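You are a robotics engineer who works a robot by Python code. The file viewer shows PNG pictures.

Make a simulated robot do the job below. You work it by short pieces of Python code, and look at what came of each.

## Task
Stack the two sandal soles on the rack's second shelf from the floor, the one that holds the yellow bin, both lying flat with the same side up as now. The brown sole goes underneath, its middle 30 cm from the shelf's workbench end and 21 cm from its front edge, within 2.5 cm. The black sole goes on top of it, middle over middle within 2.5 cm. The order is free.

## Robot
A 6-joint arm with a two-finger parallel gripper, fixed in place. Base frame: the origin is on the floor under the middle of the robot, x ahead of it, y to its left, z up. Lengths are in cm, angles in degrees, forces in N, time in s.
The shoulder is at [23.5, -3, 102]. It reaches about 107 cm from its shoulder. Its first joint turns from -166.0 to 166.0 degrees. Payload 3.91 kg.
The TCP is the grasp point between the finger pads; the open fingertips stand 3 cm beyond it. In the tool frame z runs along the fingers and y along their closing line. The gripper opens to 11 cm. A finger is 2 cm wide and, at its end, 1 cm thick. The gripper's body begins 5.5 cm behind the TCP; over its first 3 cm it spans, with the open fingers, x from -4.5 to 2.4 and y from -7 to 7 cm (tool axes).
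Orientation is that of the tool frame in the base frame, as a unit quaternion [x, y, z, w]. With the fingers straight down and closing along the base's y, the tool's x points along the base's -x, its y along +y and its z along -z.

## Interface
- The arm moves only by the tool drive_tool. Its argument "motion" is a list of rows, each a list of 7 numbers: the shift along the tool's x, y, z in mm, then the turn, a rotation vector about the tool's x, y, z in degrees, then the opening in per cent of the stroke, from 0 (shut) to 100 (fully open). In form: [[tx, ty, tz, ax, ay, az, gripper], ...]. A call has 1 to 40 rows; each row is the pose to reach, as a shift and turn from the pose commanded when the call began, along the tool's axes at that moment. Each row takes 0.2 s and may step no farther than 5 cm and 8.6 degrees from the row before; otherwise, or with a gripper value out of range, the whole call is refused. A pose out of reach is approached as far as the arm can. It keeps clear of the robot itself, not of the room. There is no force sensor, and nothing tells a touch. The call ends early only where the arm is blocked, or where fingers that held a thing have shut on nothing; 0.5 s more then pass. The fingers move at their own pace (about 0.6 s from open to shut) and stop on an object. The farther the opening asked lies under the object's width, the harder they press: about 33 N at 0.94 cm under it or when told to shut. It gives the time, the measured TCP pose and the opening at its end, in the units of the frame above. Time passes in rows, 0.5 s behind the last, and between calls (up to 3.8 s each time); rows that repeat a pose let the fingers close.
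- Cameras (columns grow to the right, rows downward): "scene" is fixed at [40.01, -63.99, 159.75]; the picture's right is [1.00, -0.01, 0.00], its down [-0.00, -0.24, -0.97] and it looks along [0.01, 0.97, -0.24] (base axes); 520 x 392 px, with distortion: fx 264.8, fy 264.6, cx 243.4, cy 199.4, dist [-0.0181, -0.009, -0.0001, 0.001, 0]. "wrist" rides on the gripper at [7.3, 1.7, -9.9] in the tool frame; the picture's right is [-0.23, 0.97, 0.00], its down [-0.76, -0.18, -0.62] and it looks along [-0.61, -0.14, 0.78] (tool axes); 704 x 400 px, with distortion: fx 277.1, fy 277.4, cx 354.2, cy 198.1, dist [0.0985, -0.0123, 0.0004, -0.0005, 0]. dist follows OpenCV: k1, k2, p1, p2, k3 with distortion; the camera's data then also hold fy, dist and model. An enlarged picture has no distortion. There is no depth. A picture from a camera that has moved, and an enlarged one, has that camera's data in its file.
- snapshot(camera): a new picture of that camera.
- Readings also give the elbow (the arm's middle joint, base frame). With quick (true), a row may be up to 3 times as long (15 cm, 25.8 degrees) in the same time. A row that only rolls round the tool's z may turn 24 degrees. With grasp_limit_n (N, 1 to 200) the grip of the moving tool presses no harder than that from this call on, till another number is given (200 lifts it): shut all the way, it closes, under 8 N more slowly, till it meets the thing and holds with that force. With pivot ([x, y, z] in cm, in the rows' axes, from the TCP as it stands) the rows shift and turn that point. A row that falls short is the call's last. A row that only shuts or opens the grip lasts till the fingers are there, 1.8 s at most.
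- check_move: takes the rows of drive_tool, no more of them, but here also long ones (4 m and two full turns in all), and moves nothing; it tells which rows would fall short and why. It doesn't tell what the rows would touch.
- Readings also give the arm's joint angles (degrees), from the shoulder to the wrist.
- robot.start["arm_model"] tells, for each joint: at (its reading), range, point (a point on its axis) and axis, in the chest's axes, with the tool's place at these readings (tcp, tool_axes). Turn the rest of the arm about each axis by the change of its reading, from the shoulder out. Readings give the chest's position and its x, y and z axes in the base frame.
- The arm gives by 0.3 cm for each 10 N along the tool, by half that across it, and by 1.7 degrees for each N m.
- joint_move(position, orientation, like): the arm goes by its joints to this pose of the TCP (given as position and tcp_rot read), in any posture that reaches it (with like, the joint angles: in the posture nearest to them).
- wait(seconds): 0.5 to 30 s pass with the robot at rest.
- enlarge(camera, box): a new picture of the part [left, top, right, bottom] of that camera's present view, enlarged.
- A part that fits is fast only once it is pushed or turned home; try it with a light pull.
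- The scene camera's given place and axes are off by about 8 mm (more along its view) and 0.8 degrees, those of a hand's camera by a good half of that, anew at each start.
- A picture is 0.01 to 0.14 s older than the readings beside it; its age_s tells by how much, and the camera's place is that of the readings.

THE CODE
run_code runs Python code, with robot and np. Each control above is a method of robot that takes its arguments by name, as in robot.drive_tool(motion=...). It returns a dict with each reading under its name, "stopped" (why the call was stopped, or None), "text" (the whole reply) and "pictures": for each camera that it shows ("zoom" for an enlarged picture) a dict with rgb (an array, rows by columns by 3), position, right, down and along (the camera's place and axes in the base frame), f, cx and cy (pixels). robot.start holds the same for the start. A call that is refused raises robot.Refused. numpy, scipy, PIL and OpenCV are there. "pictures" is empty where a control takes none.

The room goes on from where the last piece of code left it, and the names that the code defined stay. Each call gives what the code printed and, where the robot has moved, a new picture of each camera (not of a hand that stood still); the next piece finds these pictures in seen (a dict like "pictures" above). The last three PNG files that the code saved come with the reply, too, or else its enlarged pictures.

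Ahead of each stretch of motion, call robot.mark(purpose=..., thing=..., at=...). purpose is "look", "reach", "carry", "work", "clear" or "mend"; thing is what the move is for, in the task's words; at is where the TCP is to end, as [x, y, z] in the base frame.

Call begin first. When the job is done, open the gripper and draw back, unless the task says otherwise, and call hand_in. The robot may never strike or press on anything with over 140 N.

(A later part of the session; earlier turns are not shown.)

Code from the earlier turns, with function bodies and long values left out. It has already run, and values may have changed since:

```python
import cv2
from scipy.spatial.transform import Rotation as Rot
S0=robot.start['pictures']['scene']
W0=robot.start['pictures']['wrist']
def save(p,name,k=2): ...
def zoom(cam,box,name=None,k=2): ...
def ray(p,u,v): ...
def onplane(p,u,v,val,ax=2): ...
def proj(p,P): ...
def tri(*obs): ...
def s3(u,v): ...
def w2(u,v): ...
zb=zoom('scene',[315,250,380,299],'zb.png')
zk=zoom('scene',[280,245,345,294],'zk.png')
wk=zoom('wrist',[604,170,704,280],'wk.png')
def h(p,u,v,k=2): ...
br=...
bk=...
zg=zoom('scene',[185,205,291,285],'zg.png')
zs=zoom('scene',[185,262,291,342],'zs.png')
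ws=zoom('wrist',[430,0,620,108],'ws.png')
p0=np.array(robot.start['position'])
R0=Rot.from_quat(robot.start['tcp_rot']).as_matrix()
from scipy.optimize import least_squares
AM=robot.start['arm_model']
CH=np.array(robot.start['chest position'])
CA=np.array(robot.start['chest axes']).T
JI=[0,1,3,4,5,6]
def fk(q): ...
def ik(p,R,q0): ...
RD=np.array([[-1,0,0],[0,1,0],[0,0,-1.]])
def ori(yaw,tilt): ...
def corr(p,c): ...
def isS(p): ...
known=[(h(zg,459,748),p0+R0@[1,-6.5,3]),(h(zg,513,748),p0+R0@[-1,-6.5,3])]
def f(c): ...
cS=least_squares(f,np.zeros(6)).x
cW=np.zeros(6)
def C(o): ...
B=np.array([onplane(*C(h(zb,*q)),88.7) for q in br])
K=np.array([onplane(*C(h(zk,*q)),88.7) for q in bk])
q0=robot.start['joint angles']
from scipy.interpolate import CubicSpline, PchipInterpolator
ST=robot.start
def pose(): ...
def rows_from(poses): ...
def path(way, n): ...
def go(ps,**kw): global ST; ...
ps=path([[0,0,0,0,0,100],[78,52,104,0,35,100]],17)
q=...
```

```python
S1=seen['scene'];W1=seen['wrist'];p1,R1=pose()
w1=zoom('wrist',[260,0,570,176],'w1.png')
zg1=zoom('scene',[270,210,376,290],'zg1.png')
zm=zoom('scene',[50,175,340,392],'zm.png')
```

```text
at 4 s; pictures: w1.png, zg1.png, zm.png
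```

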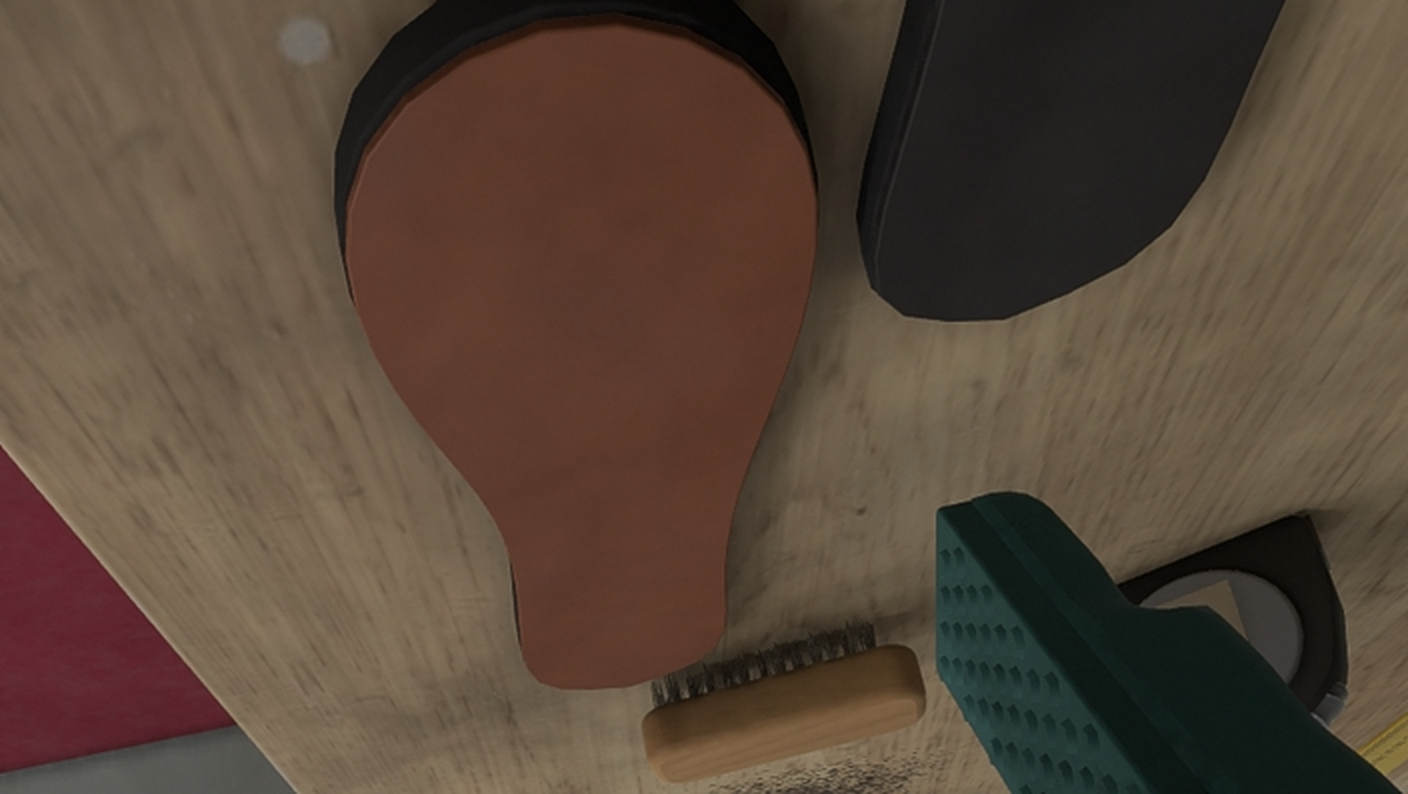

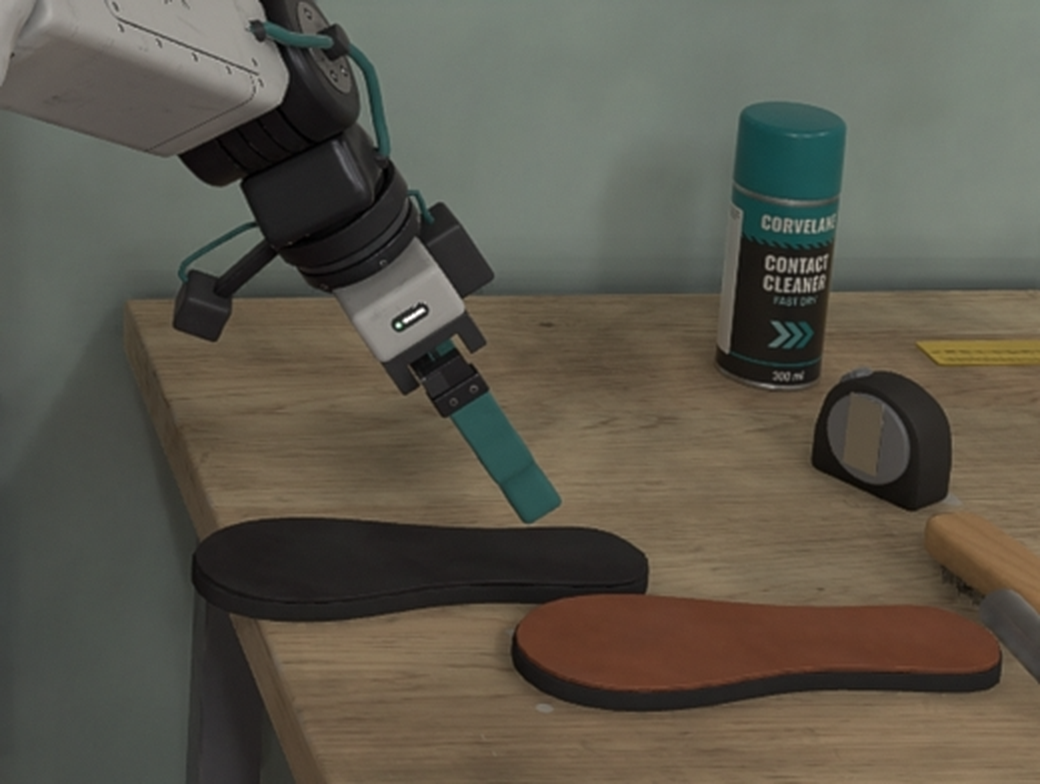

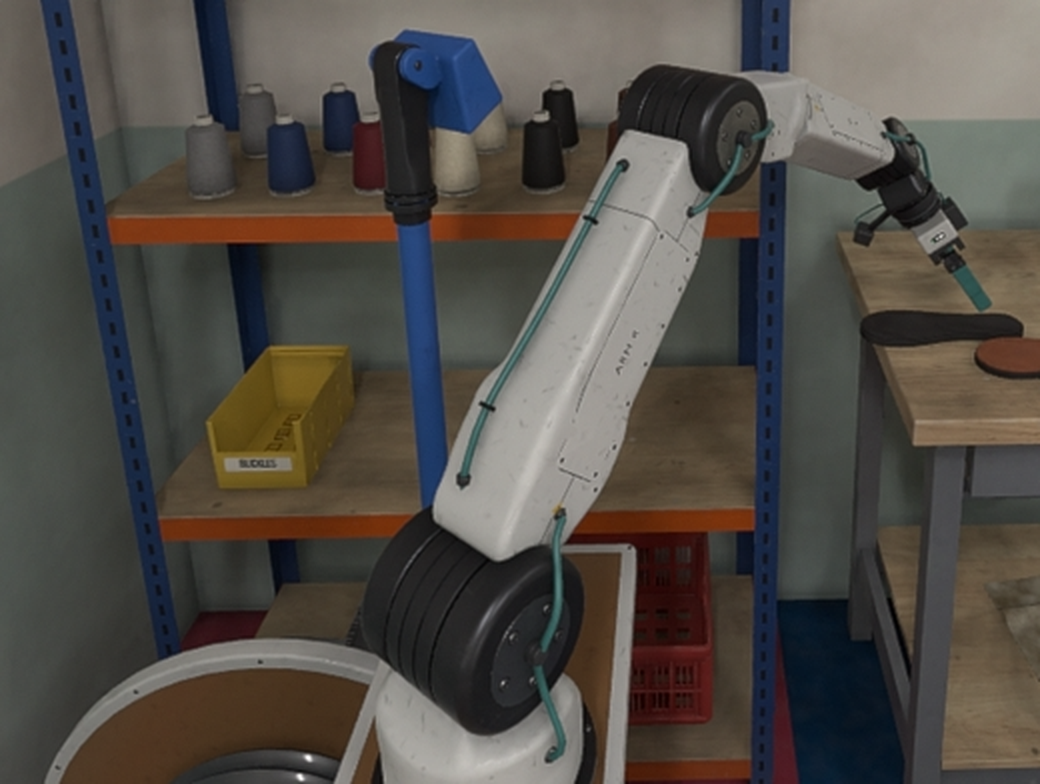

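```python
wf1=zoom('wrist',[440,95,530,165],'wf1.png');wf2=zoom('wrist',[200,145,290,215],'wf2.png')
class BA:
    def __init__(s): s.v={'cS':np.zeros(6),'cW':np.zeros(6)};s.o=[];s.l=[];s.pri=[];s.views={}
    def var(s,**k): s.v.update({a:np.atleast_1d(np.array(b,float)) for a,b in k.items()})
    def vid(s,p):
        if isS(p): return None
        for k,pos in s.views.items():
            if np.linalg.norm(pos-p['position'])<.15: return k
        k='view%d'%len(s.views);s.views[k]=p['position'];s.v[k]=np.zeros(6);return k
    def prep(s,o):
        p=o[0];M=np.stack([p['right'],p['down'],p['along']],1);return p['position'],M,M.T@ray(*o)[1],s.vid(p)
    def pt(s,o,fn,sig=.0012): s.o.append((s.prep(o),fn,sig))
    def ln(s,o,fn,sig=.0012): s.l.append((s.prep(o),fn,sig))
    def r(s,v,pr):
        pos,M,d,k=pr;c=v['cS'] if k is None else v['cW']+v[k]
        return pos+M@c[3:],M@cv2.Rodrigues(np.radians(c[:3]))[0]@d
    def res(s,v):
        out=[]
        for pr,fn,sg in s.o:
            o,d=s.r(v,pr);e=np.array(fn(v),float).ravel()-o;out.append((e/np.linalg.norm(e)-d)/sg)
        for pr,fn,sg in s.l:
            o,d=s.r(v,pr);P,u=fn(v);n=np.cross(np.array(P,float).ravel()-o,u);out.append([d@n/np.linalg.norm(n)/sg])
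        out+= [v['cS']/[.5,.5,.5,.45,.45,.8],v['cW']/[.3,.3,.3,.25,.25,.4]]+[v[k]/[.08,.08,.08,.04,.04,.04] for k in s.views]+[np.atleast_1d(f(v)) for f in s.pri]
        return out
    def solve(s):
        ks=list(s.v);ix=np.cumsum([0]+[len(s.v[k]) for k in ks]);un=lambda x:{k:x[ix[i]:ix[i+1]] for i,k in enumerate(ks)}
        r=least_squares(lambda x:np.concatenate(s.res(un(x))),np.concatenate([s.v[k] for k in ks]),loss='soft_l1',f_scale=2,max_nfev=40)
        s.v=un(r.x);s.sd=un(np.sqrt(np.diag(np.linalg.pinv(r.jac.T@r.jac))))
        for k in ks:
            if not k.startswith('view'): print(k,s.v[k],'+-',s.sd[k])
        print([round(float(np.linalg.norm(e)),1) for e in s.res(s.v)])
    def cam(s,p):
        k=s.vid(p);return corr(p,s.v['cS'] if k is None else s.v['cW']+s.v[k])
ba=BA()
def C(o): return (ba.cam(o[0]),o[1],o[2])
ba.var(bz=87,bc=[70.5,43,0],spot=[83,53],knot=[103,64],sh=[51,60.4,59.6],screw=[33.8,25.4,82.8],led=[.6,-6,-9],fs=[0,-7,-4.6],post=[53,60,10,5])
for o in (h(zb,173,516),h(zk,730,599),h(w1,304,41)): ba.pt(o,lambda v:np.r_[v['spot'],v['bz']])
for o in (h(zb,621,323),h(w1,861,511)): ba.pt(o,lambda v:np.r_[v['knot'],v['bz']])
for o in (h(zs,728,563),h(ws,753,393)): ba.pt(o,lambda v:v['sh'],.003)
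for o in (h(zs,383,669),w2(616,31)): ba.pt(o,lambda v:v['screw'])
ba.pt(h(zg,486,748),lambda v:p0+R0@[0,-6.4,3]);ba.pt(h(zg1,545,513),lambda v:p1+R1@[0,-6.4,3])
ba.pt(h(zg,466,449),lambda v:p0+R0@v['led']);ba.pt(h(zg1,399,324),lambda v:p1+R1@v['led'])
ba.pt(h(zg,484,566),lambda v:p0+R0@v['fs']);ba.pt(h(zg1,464,395.5),lambda v:p1+R1@v['fs']);ba.pri.append(lambda v:v['fs'][0]/.05)
fe=lambda v:(np.r_[v['bc'][:2],v['bz']],[1,np.radians(v['bc'][2]),0]);le=lambda v:(np.r_[v['bc'][:2],v['bz']],[-np.radians(v['bc'][2]),1,0])
for o in (h(w1,0,443),h(w1,297,792),h(zb,20,712),h(zb,1020,695),s3(1558,870)): ba.ln(o,fe,.003)
for o in (h(wk,1000,362),h(wk,1400,297),h(zk,265,460),h(zk,85,30)): ba.ln(o,le,.003)
# post slots: vertical, evenly spaced
for i,q in zip((0,4,9,13,16,20,21),[(198,160),(293,214),(458,309),(648,418),(848,532),(1256,762),None]):
    if q: ba.pt(h(ws,*q),lambda v,i=i:np.r_[v['post'][:2],v['post'][2]+i*v['post'][3]])
for o in (h(zs,771,39),h(zs,757,755),h(zg,783,45),s3(798,413)): ba.ln(o,lambda v:(np.r_[v['post'][:2],0],[0,0,1]))
ba.pt(h(ws,175,146),lambda v:np.r_[v['post'][:2],0],.002)
ba.solve()
```

```text
cS [-0.58  0.28  0.3   0.14 -0.    0.24] +- [0.19 0.19 0.11 0.33 0.38 0.37]
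cW [-0.07 -0.02 -0.03  0.09  0.07 -0.17] +- [0.12 0.23 0.19 0.23 0.19 0.23]
bz [87.75] +- [0.21]
bc [69.79 41.25 -0.05] +- [0.41 0.33 0.46]
spot [82.61 50.87] +- [0.17 0.25]
knot [101.53  62.25] +- [0.31 0.34]
sh [51.13 60.59 59.23] +- [0.39 0.79 1.08]
screw [33.67 25.4  82.76] +- [0.13 0.25 0.31]
led [ 0.62 -5.77 -8.89] +- [0.14 4.32 2.16]
fs [-0.   -7.8  -5.22] +- [0.05 4.75 2.61]
post [52.9  60.28  4.57  3.81] +- [0.16 0.47 0.76 0.03]
[0.3, 0.4, 0.1, 0.1, 0.1, 0.3, 0.2, 0.5, 0.2, 0.6, 0.2, 0.1, 0.2, 0.0, 0.1, 0.2, 0.3, 0.1, 0.3, 0.3, 0.2, 0.4, 0.1, 0.5, 0.4, 0.2, 1.0, 0.1, 0.5, 0.5, 0.1, 0.1, 0.5, 0.6, 0.7, 1.5, 0.7, 0.1, 0.1, 0.0]
at 4 s; pictures: wf1.png, wf2.png
```

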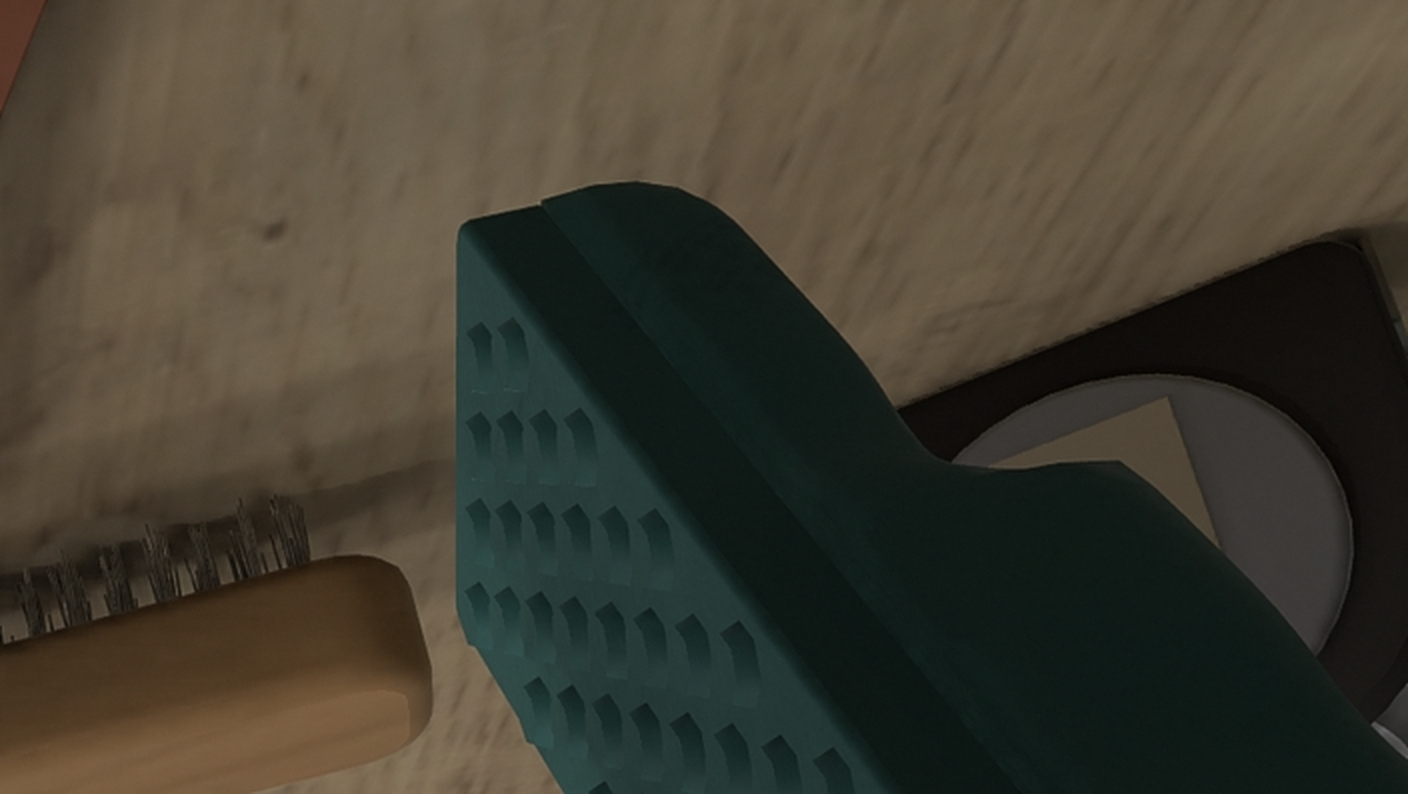

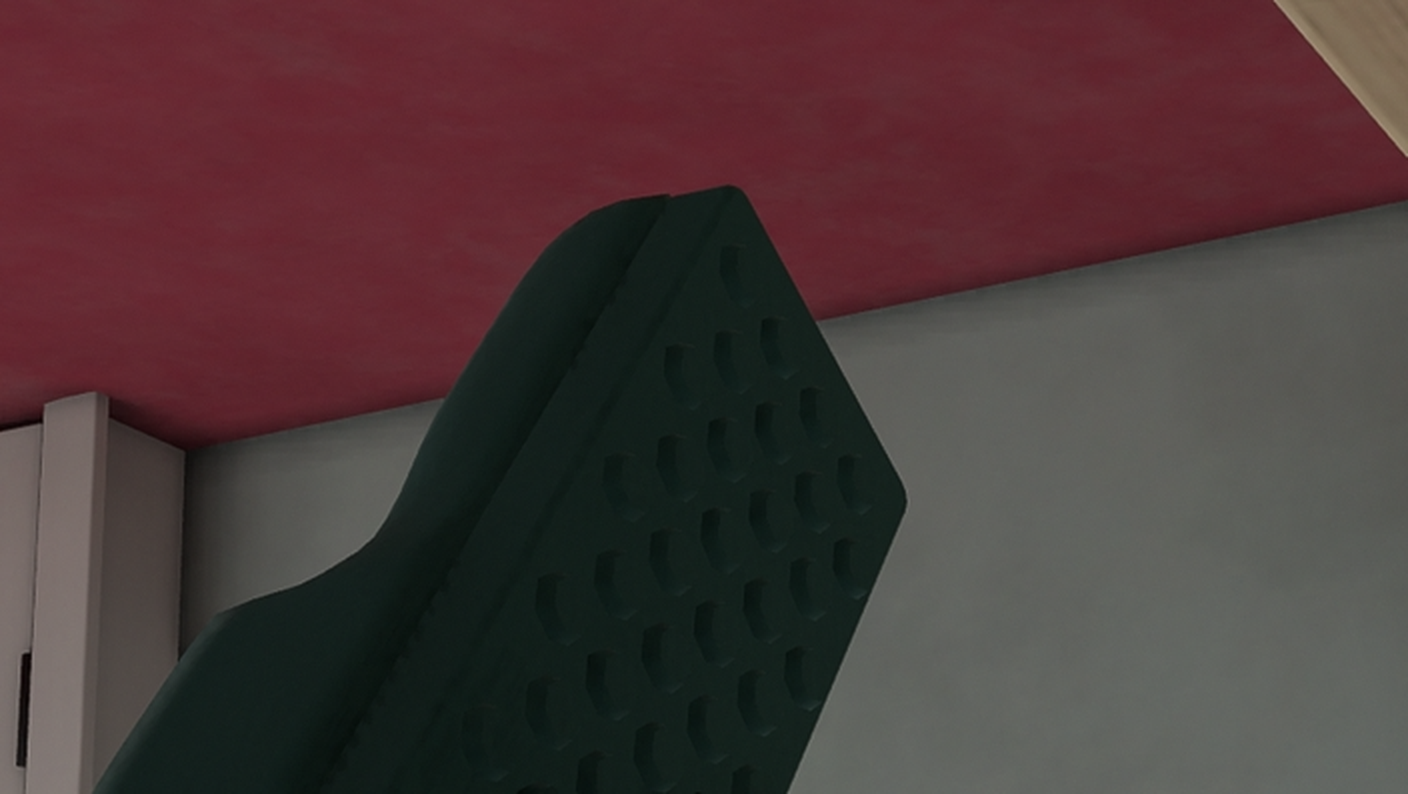

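```python
ba.var(tip=[1,3]);ba.pri.append(lambda v:(v['tip']-[1,3])/.05)
for o,sx,sy in [(h(wf1,458,218),1,1),(h(wf1,457,618),-1,1),(h(wf2,738,180),1,-1),(h(wf2,910,502),-1,-1)]:
    ba.pt(o,lambda v,sx=sx,sy=sy:p1+R1@[sx*v['tip'][0],sy*5.49,v['tip'][1]],.002)
ba.solve()
def ortho(p,z,x0,x1,y0,y1,k=20,grid=5):
    p=ba.cam(p);xs=np.arange(x0,x1,1/k);ys=np.arange(y1,y0,-1/k);X,Y=np.meshgrid(xs,ys)
    P=np.stack([X,Y,X*0+z],-1)-p['position'];w=P@p['along'];a=P@p['right']/w;b=P@p['down']/w
    bad=(w<.1)|(a*a+b*b>3)
    if 'dist' in p:
        k1,k2,t1,t2,_=p['dist'];r=a*a+b*b;m=1+k1*r+k2*r*r;a,b=a*m+2*t1*a*b+t2*(r+2*a*a),b*m+t1*(r+2*b*b)+2*t2*a*b
    a[bad]=-9
    im=cv2.remap(p['rgb'],(a*p['f']+p['cx']).astype('f4'),(b*p.get('fy',p['f'])+p['cy']).astype('f4'),cv2.INTER_CUBIC)
    im=(255*(im/255.)**.75).astype('u1');ov=im.copy()
    for x in range(int(np.ceil(x0/grid)*grid),int(x1),grid):
        u=int(round((x-x0)*k));cv2.line(ov,(u,0),(u,im.shape[0]),(0,255,255),1);cv2.putText(ov,str(x),(u+2,14),0,.5,(255,255,255),2)
    for y in range(int(np.ceil(y0/grid)*grid),int(y1),grid):
        u=int(round((y1-y)*k));cv2.line(ov,(0,u),(im.shape[1],u),(0,255,255),1);cv2.putText(ov,str(y),(2,u-2),0,.5,(255,255,255),2)
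    return cv2.addWeighted(im,.5,ov,.5,0)
bz=ba.v['bz'][0]
P=onplane(*C(h(zb,330,520)),bz);print('thick',onplane(*C(h(zb,330,481)),P[1]+.15,1)-P)
P=onplane(*C(h(zk,330,457)),bz);print('thick',onplane(*C(h(zk,330,421)),P[1]+.15,1)-P)
save(ortho(w1,bz+1.5,65,115,45,75),'a.png',1);save(ortho(zg1,bz+1.5,65,115,45,75),'b.png',1)
```

```text
cS [-0.56  0.35  0.28  0.05  0.05  0.3 ] +- [0.18 0.18 0.11 0.32 0.37 0.37]
cW [-0.02 -0.13  0.02  0.06  0.15  0.08] +- [0.11 0.2  0.13 0.07 0.06 0.07]
bz [87.86] +- [0.15]
bc [69.65 41.26 -0.12] +- [0.39 0.25 0.45]
spot [82.74 50.8 ] +- [0.12 0.05]
knot [101.55  62.07] +- [0.27 0.13]
sh [51.16 60.19 59.57] +- [0.38 0.66 1.02]
screw [33.8  25.34 82.86] +- [0.08 0.1  0.24]
led [ 0.57 -6.16 -9.07] +- [0.13 4.23 2.11]
fs [-0.01 -7.54 -5.07] +- [0.05 4.77 2.62]
post [52.96 59.96  4.91  3.79] +- [0.15 0.32 0.73 0.03]
tip [0.97 3.  ] +- [0.02 0.05]
[0.5, 0.6, 0.3, 0.2, 0.1, 0.2, 0.1, 0.1, 0.1, 0.4, 0.6, 0.2, 0.2, 0.3, 0.4, 0.2, 0.4, 0.1, 0.4, 0.4, 0.2, 0.7, 0.2, 0.4, 0.1, 0.3, 0.0, 0.5, 0.6, 0.4, 1.1, 0.1, 0.7, 0.8, 0.4, 0.1, 0.4, 0.4, 1.0, 1.5, 0.8, 0.2, 0.2, 0.2, 0.5]
thick [-0.05  0.15  1.26]
thick [-0.03  0.15  1.23]
at 4 s; pictures: a.png, b.png
```

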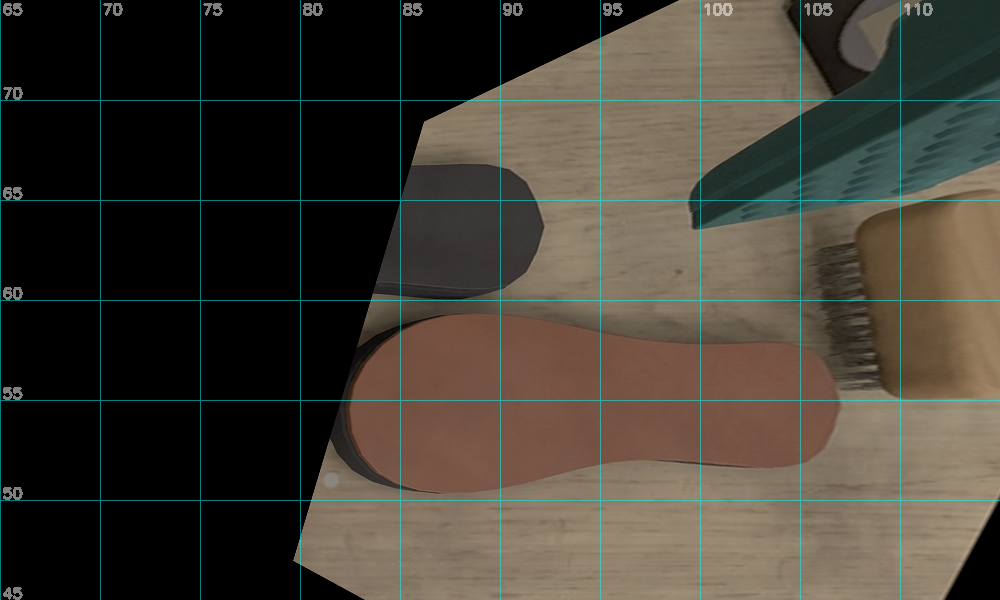

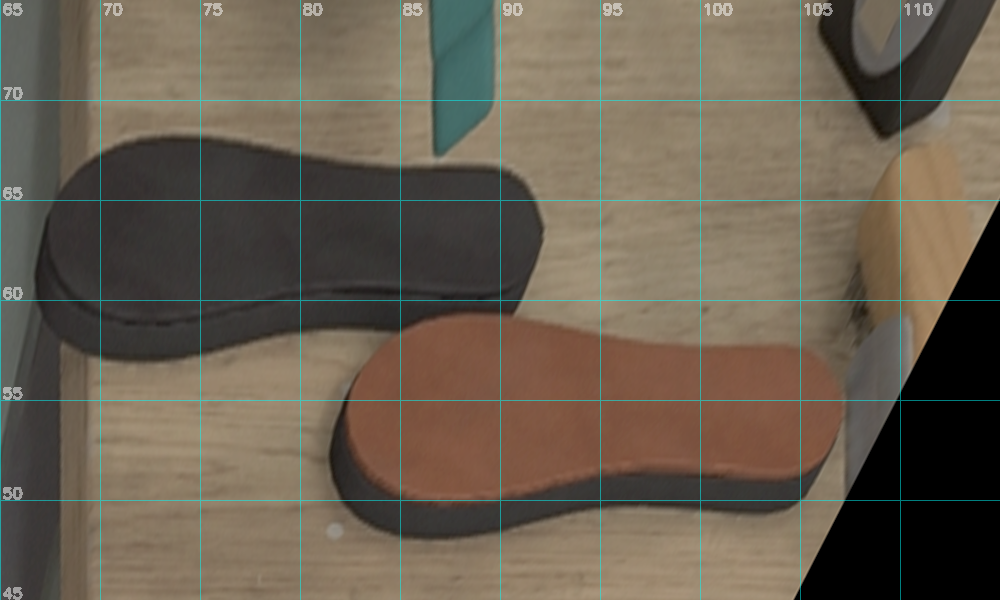

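```python
robot.mark(purpose='reach',thing='brown sole',at=[96.6,54.95,91.05])
ps=path([[0,0,0,0,35,100],[91,54.5,97.5,0,35,85],[96.1,54.95,92.8,0,35,80]],10)
print(robot.check_move(motion=rows_from(ps))['text'])
go(ps);p2,R2=pose()
w2_=zoom('wrist',[210,0,562,200],'w2.png');zg2=zoom('scene',[310,235,390,295],'zg2.png')
```

```text
every row is in reach
time_s: 6.2
position: [96.17, 55.05, 92.86]
tcp_rot: [0.001, 0.953, 0.0, 0.302]
width: 8.97
joint angles: [-43.6, 66.7, 0.0, 36.2, -29.4, 53.9, 56.4]
elbow: [53.23, 25.36, 115.16]
joints allow a turn about the tool's z of: [110.0, -220.0]
chest position: [23.54, 0.12, 101.92]
chest axes: [[1.0, 0.0, -0.0001], [0.0, 1.0, -0.0001], [0.0001, 0.0001, 1.0]]
at 6 s; pictures: scene, wrist, w2.png, zg2.png
```

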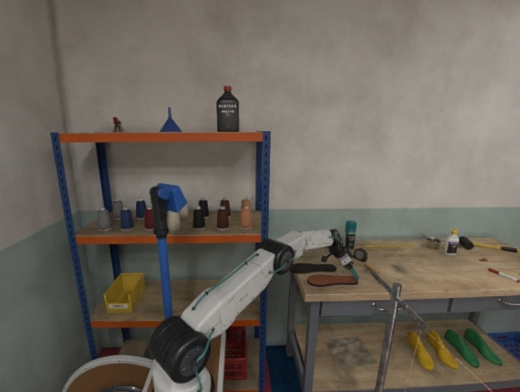

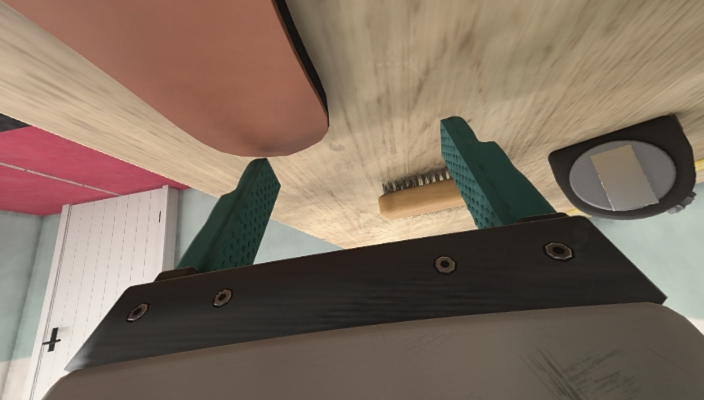

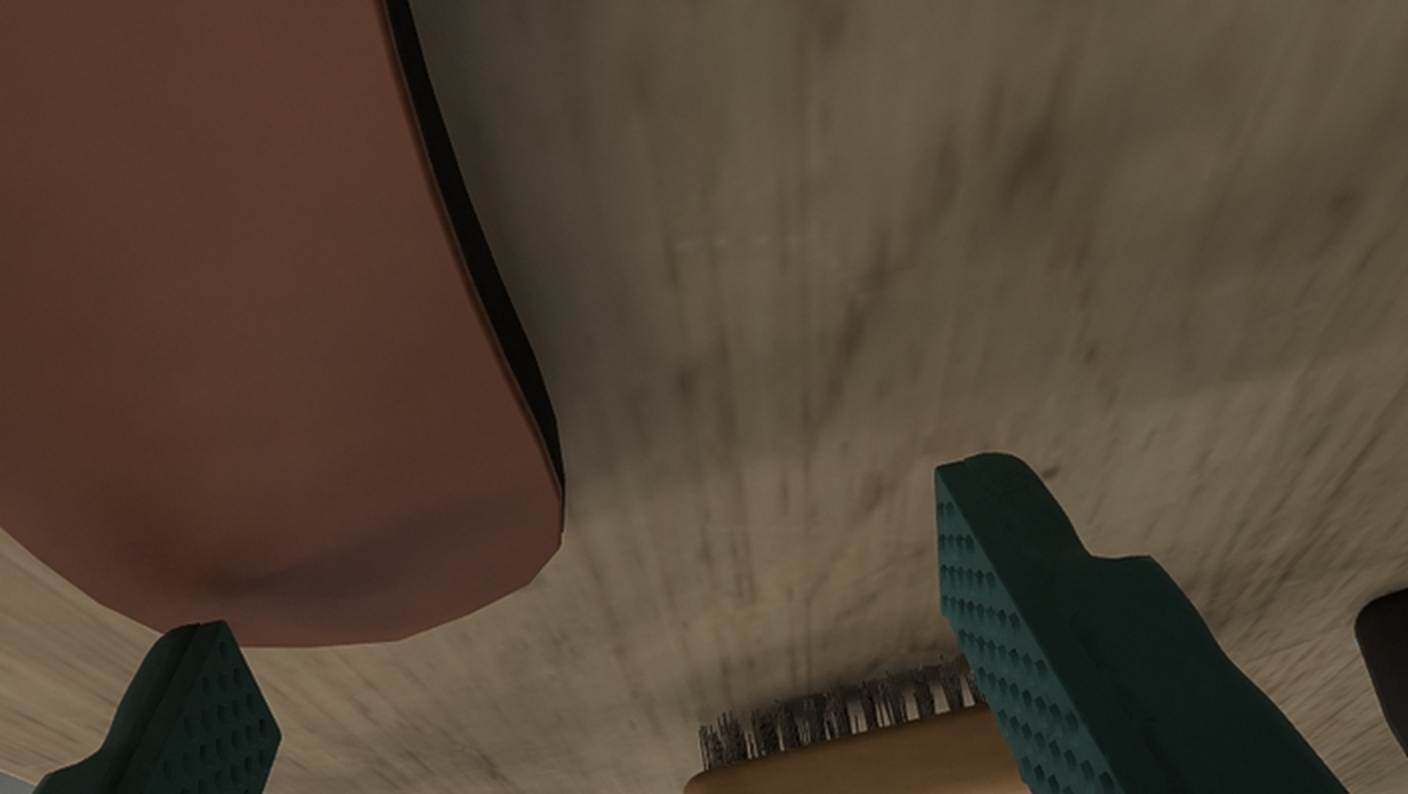

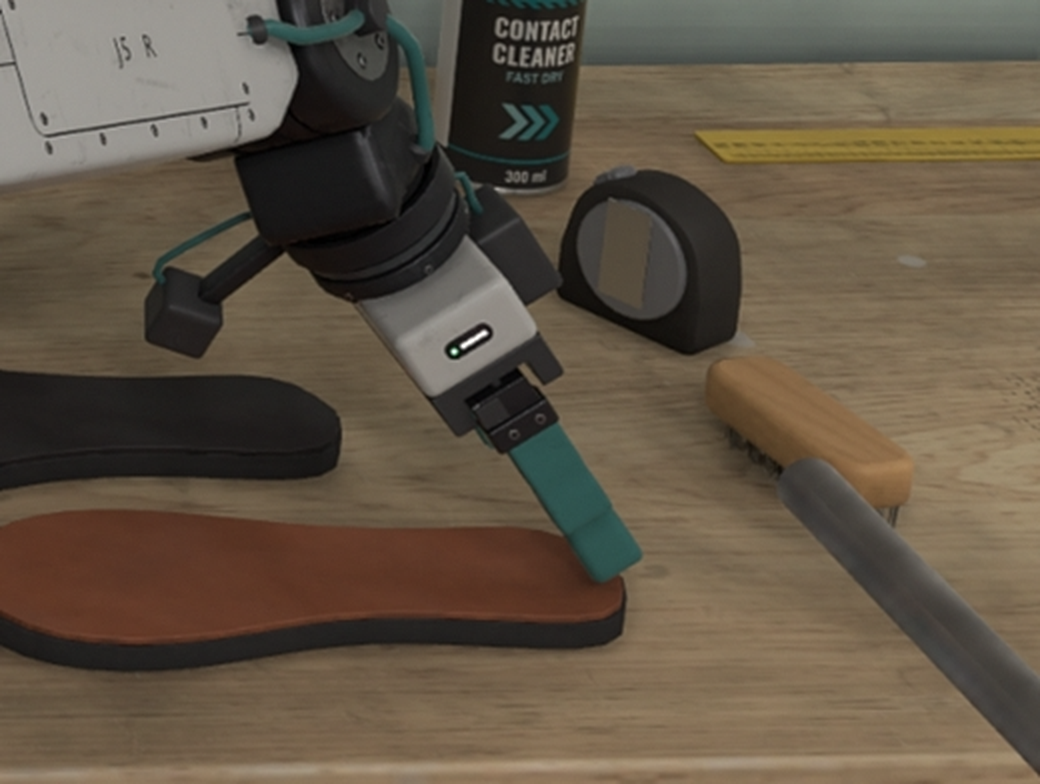

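```python
W2=seen['wrist'];S2=seen['scene']
zg2b=zoom('scene',[280,235,380,310],'zg2b.png')
ba.pt(h(w2_,1050,472),lambda v:np.r_[v['knot'],v['bz']])
ba.pt(h(zg2,455,351),lambda v:p2+R2@v['led']);ba.pt(h(zg2,527.5,426),lambda v:p2+R2@(v['fs']+[0,1.0,0]));ba.pt(h(zg2,621,571),lambda v:p2+R2@[0,-5.4,3])
ba.solve();bz=ba.v['bz'][0]
W2b=robot.snapshot(camera='wrist')['pictures']['wrist']
save(ortho(W2b,bz+1.35,65,115,40,75),'a.png',1);save(ortho(zg2b,bz+1.35,65,115,40,75),'b.png',1)
```

```text
cS [-0.53  0.34  0.26  0.06  0.08  0.26] +- [0.17 0.17 0.1  0.31 0.35 0.35]
cW [-0.04 -0.21  0.03  0.11  0.12  0.07] +- [0.11 0.18 0.12 0.05 0.05 0.07]
bz [87.92] +- [0.12]
bc [69.53 41.28 -0.2 ] +- [0.37 0.24 0.44]
spot [82.7 50.8] +- [0.11 0.04]
knot [101.53  61.97] +- [0.22 0.1 ]
sh [51.13 60.11 59.67] +- [0.37 0.64 1.01]
screw [33.78 25.36 82.85] +- [0.08 0.1  0.24]
led [ 0.58 -6.06 -9.04] +- [0.1  1.18 0.65]
fs [-0.01 -7.43 -5.03] +- [0.05 1.29 0.76]
post [52.94 59.9   4.99  3.79] +- [0.14 0.3  0.72 0.03]
tip [0.97 2.99] +- [0.02 0.05]
[0.4, 0.5, 0.2, 0.5, 0.6, 0.2, 0.1, 0.2, 0.1, 0.3, 0.7, 0.1, 0.4, 0.2, 0.5, 0.1, 0.4, 0.2, 0.4, 0.4, 0.3, 0.7, 0.2, 0.3, 0.0, 0.4, 0.3, 0.4, 0.0, 0.6, 0.0, 0.4, 0.6, 0.3, 0.9, 0.2, 0.7, 1.0, 0.5, 0.1, 0.3, 0.4, 1.1, 1.4, 1.0, 1.0, 0.2, 0.6, 0.2, 0.5]
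at 6 s; pictures: zg2b.png, a.png, b.png
```

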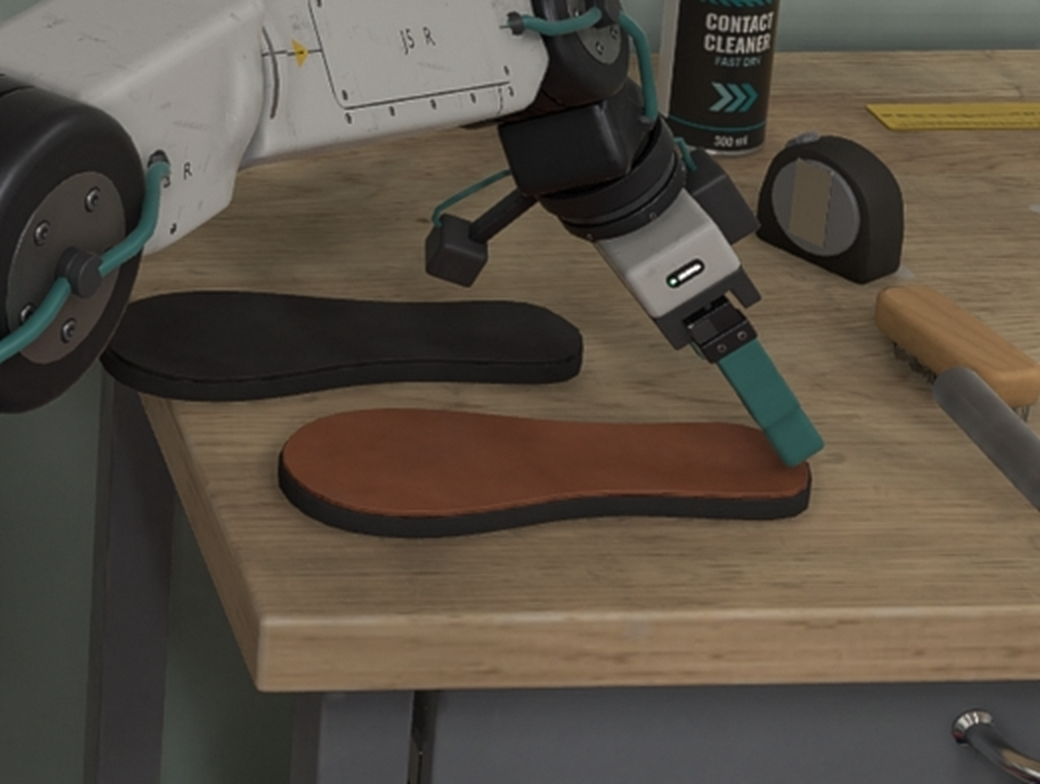

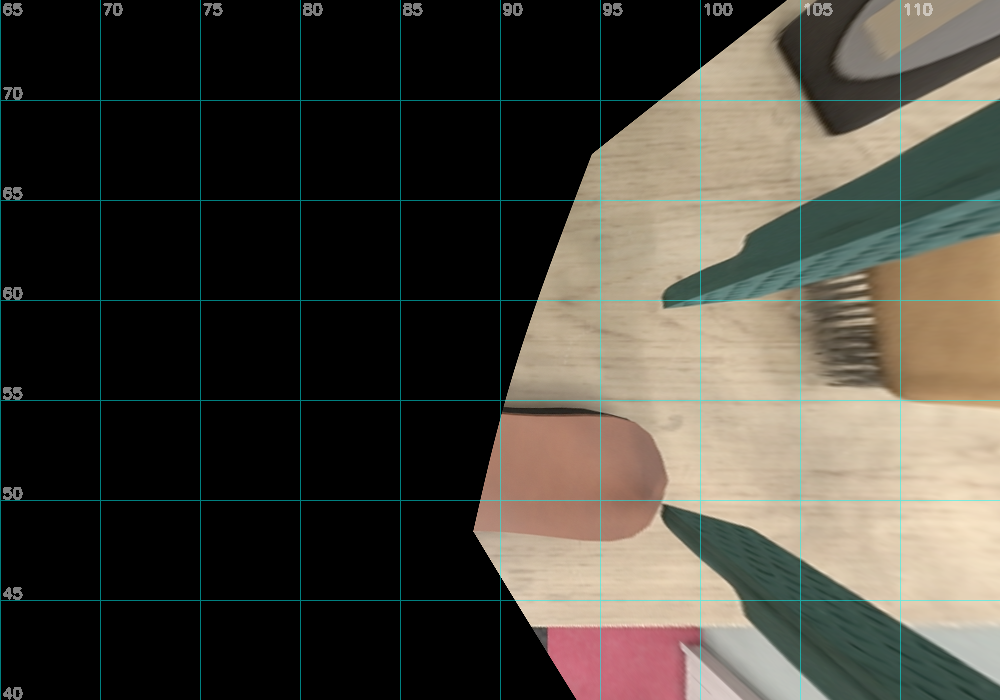

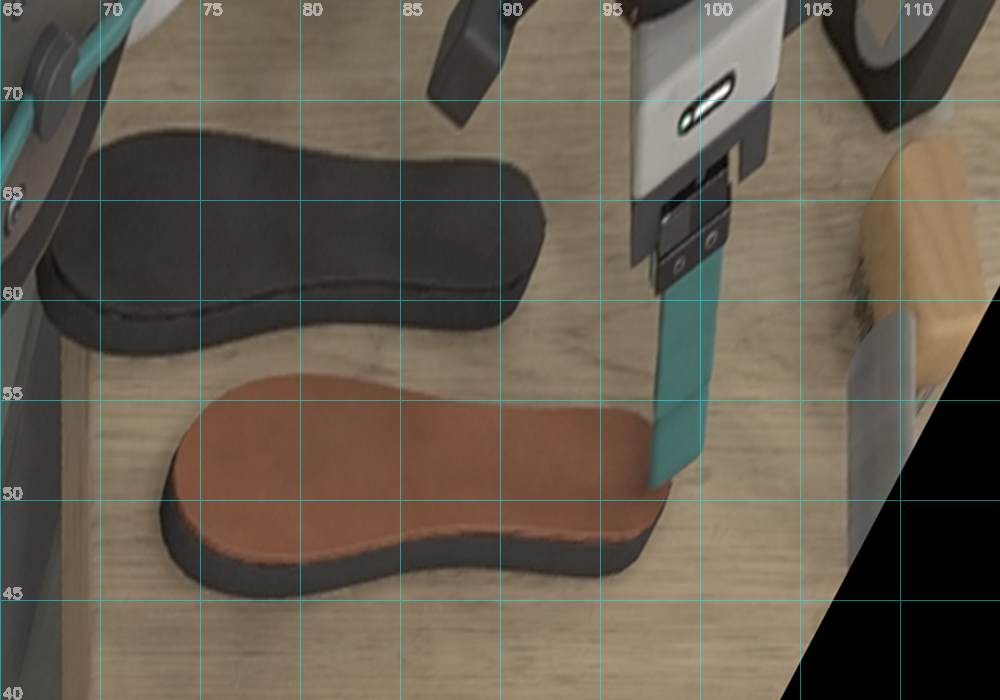

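```python
yf=60.2
print('beam3',onplane(*C(h(zg,700,291)),yf,1),onplane(*C(h(zg,700,366)),yf,1),onplane(*C(h(zg,50,372)),yf,1))
print('beam2',onplane(*C(h(zs,700,563)),yf,1),onplane(*C(h(zs,100,571)),yf,1),'back',onplane(*C(h(zs,700,167)),59.6))
print('end',onplane(*C(h(ws,940,484)),59.6),onplane(*C(h(ws,1400,377)),59.6))
print('bin',onplane(*C(h(zm,308,486)),59.6),onplane(*C(h(zm,353,410)),59.6))
for y in (12,16,20): print('mast',onplane(*C(h(zm,430,490)),y,1),onplane(*C(h(zm,413,230)),y,1),onplane(*C(h(zm,500,100)),y,1),onplane(*C(h(zm,470,134)),y,1))
def boxd(P,lo,hi): return np.linalg.norm(np.maximum(np.maximum(np.array(lo)-P,P-np.array(hi)),0),axis=-1)
def fore(q):
    pts=fk(q)[2];d=pts[4]-pts[5];d/=np.linalg.norm(d);s=np.linspace(0,40,41);return pts[5]+s[:,None]*d
for t in (22,30,35,40):
  for y in (45,60,75,90):
    o=[]
    for dz in (0,4):
        R=ori(y,t);u=np.array([np.cos(np.radians(y)),np.sin(np.radians(y)),0])
        tip=np.array([24.7,81.2,59.6+.7+dz])+3.3*u
        q,e=ik(tip-3*R[:,2],R,[-93,73,0,63,-30,22,40]);d=boxd(fore(q),[-45,yf,105.8],[55,102,110]);o+=[d.min().round(1),int(d.argmin())]
    print(t,y,o,q)
```

```text
beam3 [ 48.98  60.2  109.66] [ 49.02  60.2  105.51] [ 15.48  60.2  105.58]
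beam2 [49.47 60.2  59.57] [15.56 60.2  59.71] back [ 52.31 101.7   59.6 ]
end [54.69 65.36 59.6 ] [54.61 76.54 59.6 ]
bin [-21.31  67.34  59.6 ] [-21.22  88.51  59.6 ]
mast [ 16.    12.   101.16] [ 16.49  12.   127.61] [ 24.74  12.   139.34] [ 22.02  12.   136.35]
mast [14.73 16.   98.08] [ 15.24  16.   125.92] [ 23.93  16.   138.26] [ 21.07  16.   135.12]
mast [13.46 20.   94.99] [ 14.    20.   124.23] [ 23.12  20.   137.19] [ 20.11  20.   133.89]
22 45 [np.float64(9.0), 28, np.float64(6.1), 25] [-91.92  76.87   0.    48.6  -24.29  41.73  63.4 ]
22 60 [np.float64(8.5), 27, np.float64(5.8), 25] [-91.12  75.25   0.    52.09 -19.66  35.18  45.55]
22 75 [np.float64(8.3), 27, np.float64(5.7), 25] [-90.17  74.3    0.    54.14 -11.09  30.72  23.7 ]
22 90 [np.float64(8.2), 27, np.float64(5.7), 24] [-89.13  74.01   0.    54.77   0.64  29.21  -1.34]
30 45 [np.float64(9.2), 28, np.float64(6.6), 25] [-93.5   75.02   0.    54.87 -39.65  35.96  78.27]
30 60 [np.float64(8.7), 27, np.float64(6.4), 24] [-92.26  72.89   0.    59.58 -37.09  26.29  62.82]
30 75 [np.float64(8.6), 27, np.float64(6.3), 24] [-90.75  71.66   0.    62.33 -25.22  18.62  37.8 ]
30 90 [np.float64(8.6), 27, np.float64(6.3), 24] [-89.1   71.28   0.    63.18   1.62  15.54  -2.31]
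35 45 [np.float64(9.6), 28, np.float64(7.1), 25] [-94.46  74.49   0.    57.82 -50.87  34.21  89.27]
35 60 [np.float64(9.2), 27, np.float64(7.0), 24] [-92.96  72.1    0.    63.21 -53.17  22.97  78.88]
35 75 [np.float64(9.1), 27, np.float64(7.0), 24] [-91.11  70.72   0.    66.36 -45.96  12.82  58.58]
35 90 [np.float64(9.1), 27, np.float64(7.0), 24] [-89.08  70.3    0.    67.33   3.97   7.38  -4.66]
40 45 [np.float64(10.2), 29, np.float64(7.8), 26] [-95.39  74.39   0.    60.15 -62.44  33.98 100.64]
40 60 [np.float64(9.8), 28, np.float64(7.7), 25] [-93.65  71.77   0.    66.18 -71.99  22.01  97.71]
40 75 [np.float64(9.7), 27, np.float64(7.8), 24] [-91.47  70.27   0.    69.68 -83.44  10.58  96.11]
40 90 [np.float64(9.7), 27, np.float64(7.8), 24] [-89.05  69.81   0.    70.77 -45.33  -0.83  44.63]
at 6 s; pictures: none, as the robot has not moved
```

```python
zf=zoom('scene',[240,210,360,300])
def overlay(p,polys,name,k=2):
    im=cv2.resize(p['rgb'],None,fx=k,fy=k,interpolation=cv2.INTER_CUBIC).copy();c=ba.cam(p)
    for P,col in polys:
        uv=((proj(c,P)+.5)*k-.5).round().astype(np.int32)
        if len(uv)==1: cv2.drawMarker(im,tuple(uv[0].tolist()),col,0,14,1)
        else: cv2.polylines(im,[uv],False,col,1,cv2.LINE_AA)
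    save(im,name,1)
q2=np.array(ST['joint angles']);F=fore(q2);d=F[1]-F[0];up=np.array([0,0,1.])-d*d[2];up/=np.linalg.norm(up);sd=np.cross(d,up)
polys=[(F,(255,0,0))]
a=np.linspace(0,2*np.pi,40)[:,None]
for s_ in (10,20,25,30): polys.append((F[s_]+5*(np.cos(a)*up+np.sin(a)*sd),(0,255,0)))
overlay(zf,polys,'zf.png')
for t in (30,35):
  for y in (0,10,15,20,25,30,35):
    o=[];rr=[]
    for dz in (4,0):
        R=ori(y,t);u=np.array([np.cos(np.radians(y)),np.sin(np.radians(y)),0])
        tip=np.array([24.7,81.2,59.6+.7+dz])+3.3*u
        q,e=ik(tip-3*R[:,2],R,[-93,73,0,63,-30,32,70]);d=boxd(fore(q),[-45,yf,105.5],[55,102,110]);o+=[float(d.min().round(1)),int(d.argmin())];rr.append((tip-3*R[:,2],R,80))
    print(t,y,o,q,round(e,2),robot.check_move(motion=rows_from([(np.array([50,42,97.]),ori(0,t),80),(np.array([33,48,78.]),ori(y,t),80),(np.array([30,62,68.]),ori(y,t),80)]+rr))['text'])
```

```text
30 0 [11.7, 27, 16.4, 28] [-94.91  98.69   0.    10.98 -31.02  74.54 104.28] 0.45 would fall short: row 2, 3, 4, 5 (row 2: the arm would meet the robot's body; short by 9.5 cm and 0.0 degrees; no clear posture reaches the last pose from here; it does with the tool turned by [18.0, 21.0, 11.0] degrees about the base axes)
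30 10 [8.9, 27, 12.9, 29] [-94.93  91.16   0.    26.47 -33.7   63.86 100.56] 0.0 would fall short: row 2, 3, 4, 5 (row 2: the arm would meet the robot's body; short by 9.1 cm and 4.0 degrees; another posture of the arm reaches the last pose)
30 15 [8.2, 27, 11.7, 29] [-94.86  88.35   0.    32.33 -35.12  58.84  98.36] 0.0 would fall short: row 2, 3, 4, 5 (row 2: the arm would meet the robot's body; short by 8.7 cm and 5.0 degrees; another posture of the arm reaches the last pose)
30 20 [7.6, 27, 10.9, 29] [-94.75  86.21   0.    36.85 -36.41  54.37  95.81] 0.0 would fall short: row 2, 3, 4, 5 (row 2: the arm would meet the robot's body; short by 8.4 cm and 6.0 degrees; another posture of the arm reaches the last pose)
30 25 [7.2, 26, 10.3, 29] [-94.59  84.46   0.    40.6  -37.6   50.2   93.01] 0.0 would fall short: row 2, 3, 4, 5 (row 2: the arm would meet the robot's body; short by 8.0 cm and 7.0 degrees; another posture of the arm reaches the last pose)
30 30 [6.9, 26, 9.8, 28] [-94.38  82.96   0.    43.83 -38.64  46.23  90.  ] 0.0 would fall short: row 2, 3, 4, 5 (row 2: the arm would meet the robot's body; short by 7.4 cm and 8.0 degrees; another posture of the arm reaches the last pose)
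30 35 [6.7, 26, 9.4, 28] [-94.13  81.66   0.    46.66 -39.53  42.42  86.76] 0.0 would fall short: row 2, 3, 4, 5 (row 2: the arm would meet the robot's body; short by 6.8 cm and 9.0 degrees; another posture of the arm reaches the last pose)
35 0 [14.5, 27, 17.1, 28] [-96.06  99.38   0.    10.98 -35.95  75.28 106.8 ] 0.76 would fall short: row 2, 3, 4, 5 (row 2: the arm would meet the robot's body; short by 11.3 cm and 0.0 degrees; no clear posture reaches the last pose from here; it does with the tool turned by [17.0, 21.0, 12.0] degrees about the base axes)
35 10 [9.8, 28, 14.0, 29] [-96.12  92.67   0.    24.91 -38.95  65.57 103.78] 0.0 would fall short: row 2, 3, 4, 5 (row 2: the arm would meet the robot's body; short by 10.6 cm and 4.0 degrees; another posture of the arm reaches the last pose)
35 15 [8.9, 27, 12.5, 29] [-96.05  89.14   0.    32.29 -40.97  59.8  102.75] 0.0 would fall short: row 2, 3, 4, 5 (row 2: the arm would meet the robot's body; short by 10.3 cm and 6.0 degrees; another posture of the arm reaches the last pose)
35 20 [8.3, 27, 11.5, 29] [-95.93  86.62   0.    37.64 -42.91  54.81 101.2 ] 0.0 would fall short: row 2, 3, 4, 5 (row 2: the arm would meet the robot's body; short by 9.9 cm and 8.0 degrees; another posture of the arm reaches the last pose)
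35 25 [7.8, 27, 10.8, 29] [-95.75  84.59   0.    42.01 -44.83  50.2   99.4 ] 0.0 would fall short: row 2, 3, 4, 5 (row 2: the arm would meet the robot's body; short by 9.5 cm and 9.0 degrees; another posture of the arm reaches the last pose)
35 30 [7.4, 26, 10.3, 29] [-95.51  82.88   0.    45.73 -46.72  45.83  97.45] 0.0 would fall short: row 2, 3, 4, 5 (row 2: the arm would meet the robot's body; short by 9.1 cm and 10.0 degrees; another posture of the arm reaches the last pose)
35 35 [7.2, 26, 9.9, 28] [-95.21  81.42   0.    48.96 -48.57  41.62  95.35] 0.0 would fall short: row 2, 3, 4, 5 (row 2: the arm would meet the robot's body; short by 8.5 cm and 11.0 degrees; another posture of the arm reaches the last pose)
at 6 s; pictures: scene, wrist, zf.png
```

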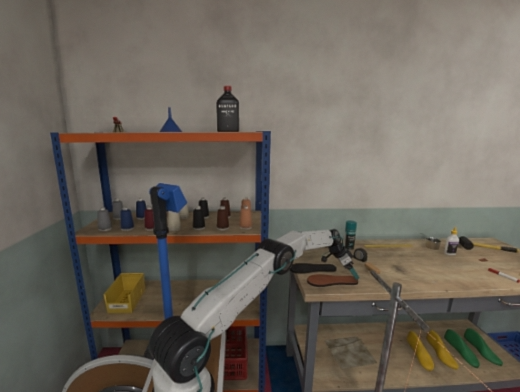

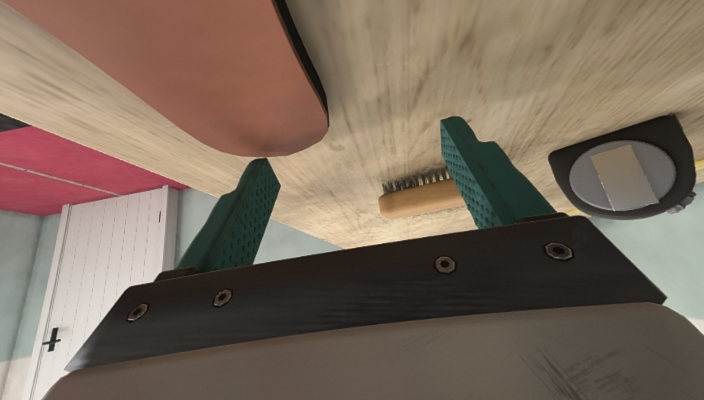

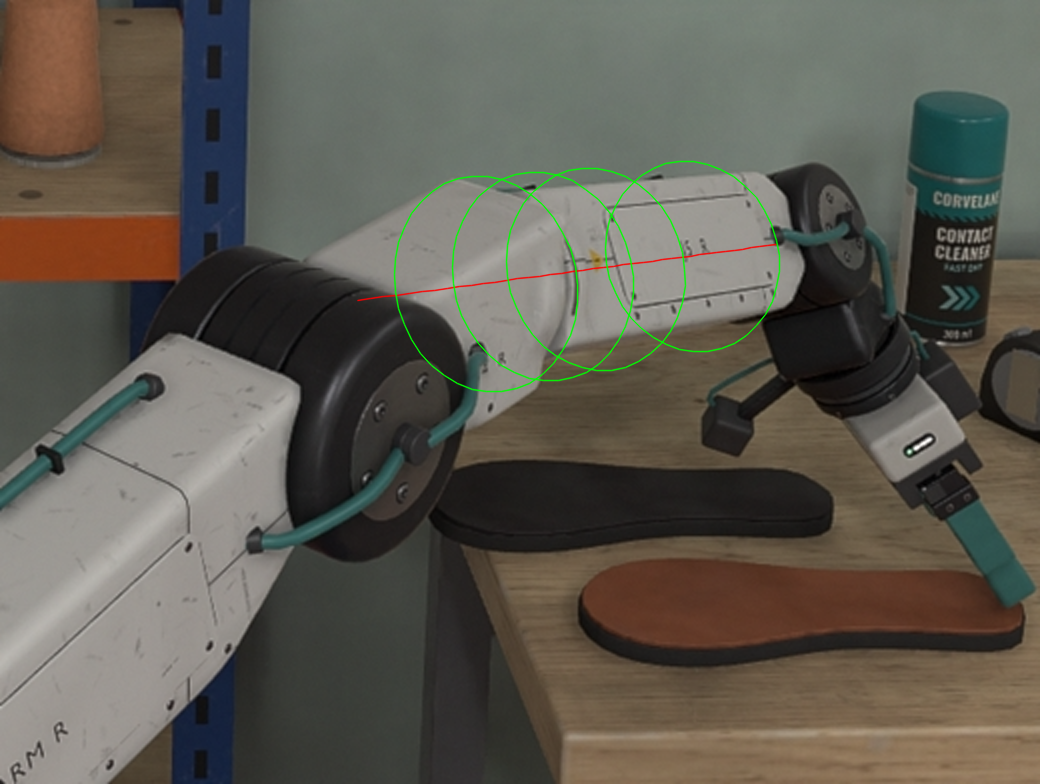

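```python
import re
for j2,j3 in [(20,105),(30,105),(35,105),(40,100),(45,95),(50,90),(55,85),(60,80),(65,70),(70,65),(80,50),(88,35)]:
    az=np.arange(60,112,1.5);ps=[(*fk([-a,j2,0,j3,-40,40,70])[:2],80) for a in az]
    t=robot.check_move(motion=rows_from(ps))['text'];m=re.search(r'row (\d+)',t)
    print(j2,az[int(m.group(1))-1] if m else None,t[t.find('('):][:80])
```

```text
20 85.5 (row 18: the arm would meet the robot's body; short by 1.3 cm and 1.0 degrees; n
30 84.0 (row 17: the arm would meet the robot's body; short by 1.4 cm and 1.0 degrees; n
35 84.0 (row 17: the arm would meet the robot's body; short by 1.4 cm and 1.0 degrees; n
40 84.0 (row 17: the arm would meet the robot's body; short by 1.5 cm and 1.0 degrees; n
45 85.5 (row 18: the arm would meet the robot's body; short by 1.1 cm and 1.0 degrees; n
50 97.5 (row 26: the arm would meet the robot's body; short by 0.7 cm and 1.0 degrees; n
55 97.5 (row 26: the arm would meet the robot's body; short by 0.7 cm and 1.0 degrees; n
60 97.5 (row 26: the arm would meet the robot's body; short by 0.7 cm and 1.0 degrees; n
65 97.5 (row 26: the arm would meet the robot's body; short by 0.8 cm and 1.0 degrees; n
70 97.5 (row 26: the arm would meet the robot's body; short by 0.8 cm and 1.0 degrees; n
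80 97.5 (row 26: the arm would meet the robot's body; short by 0.8 cm and 1.0 degrees; n
88 97.5 (row 26: the arm would meet the robot's body; short by 0.9 cm and 1.0 degrees; n
at 6 s; pictures: scene, wrist
```

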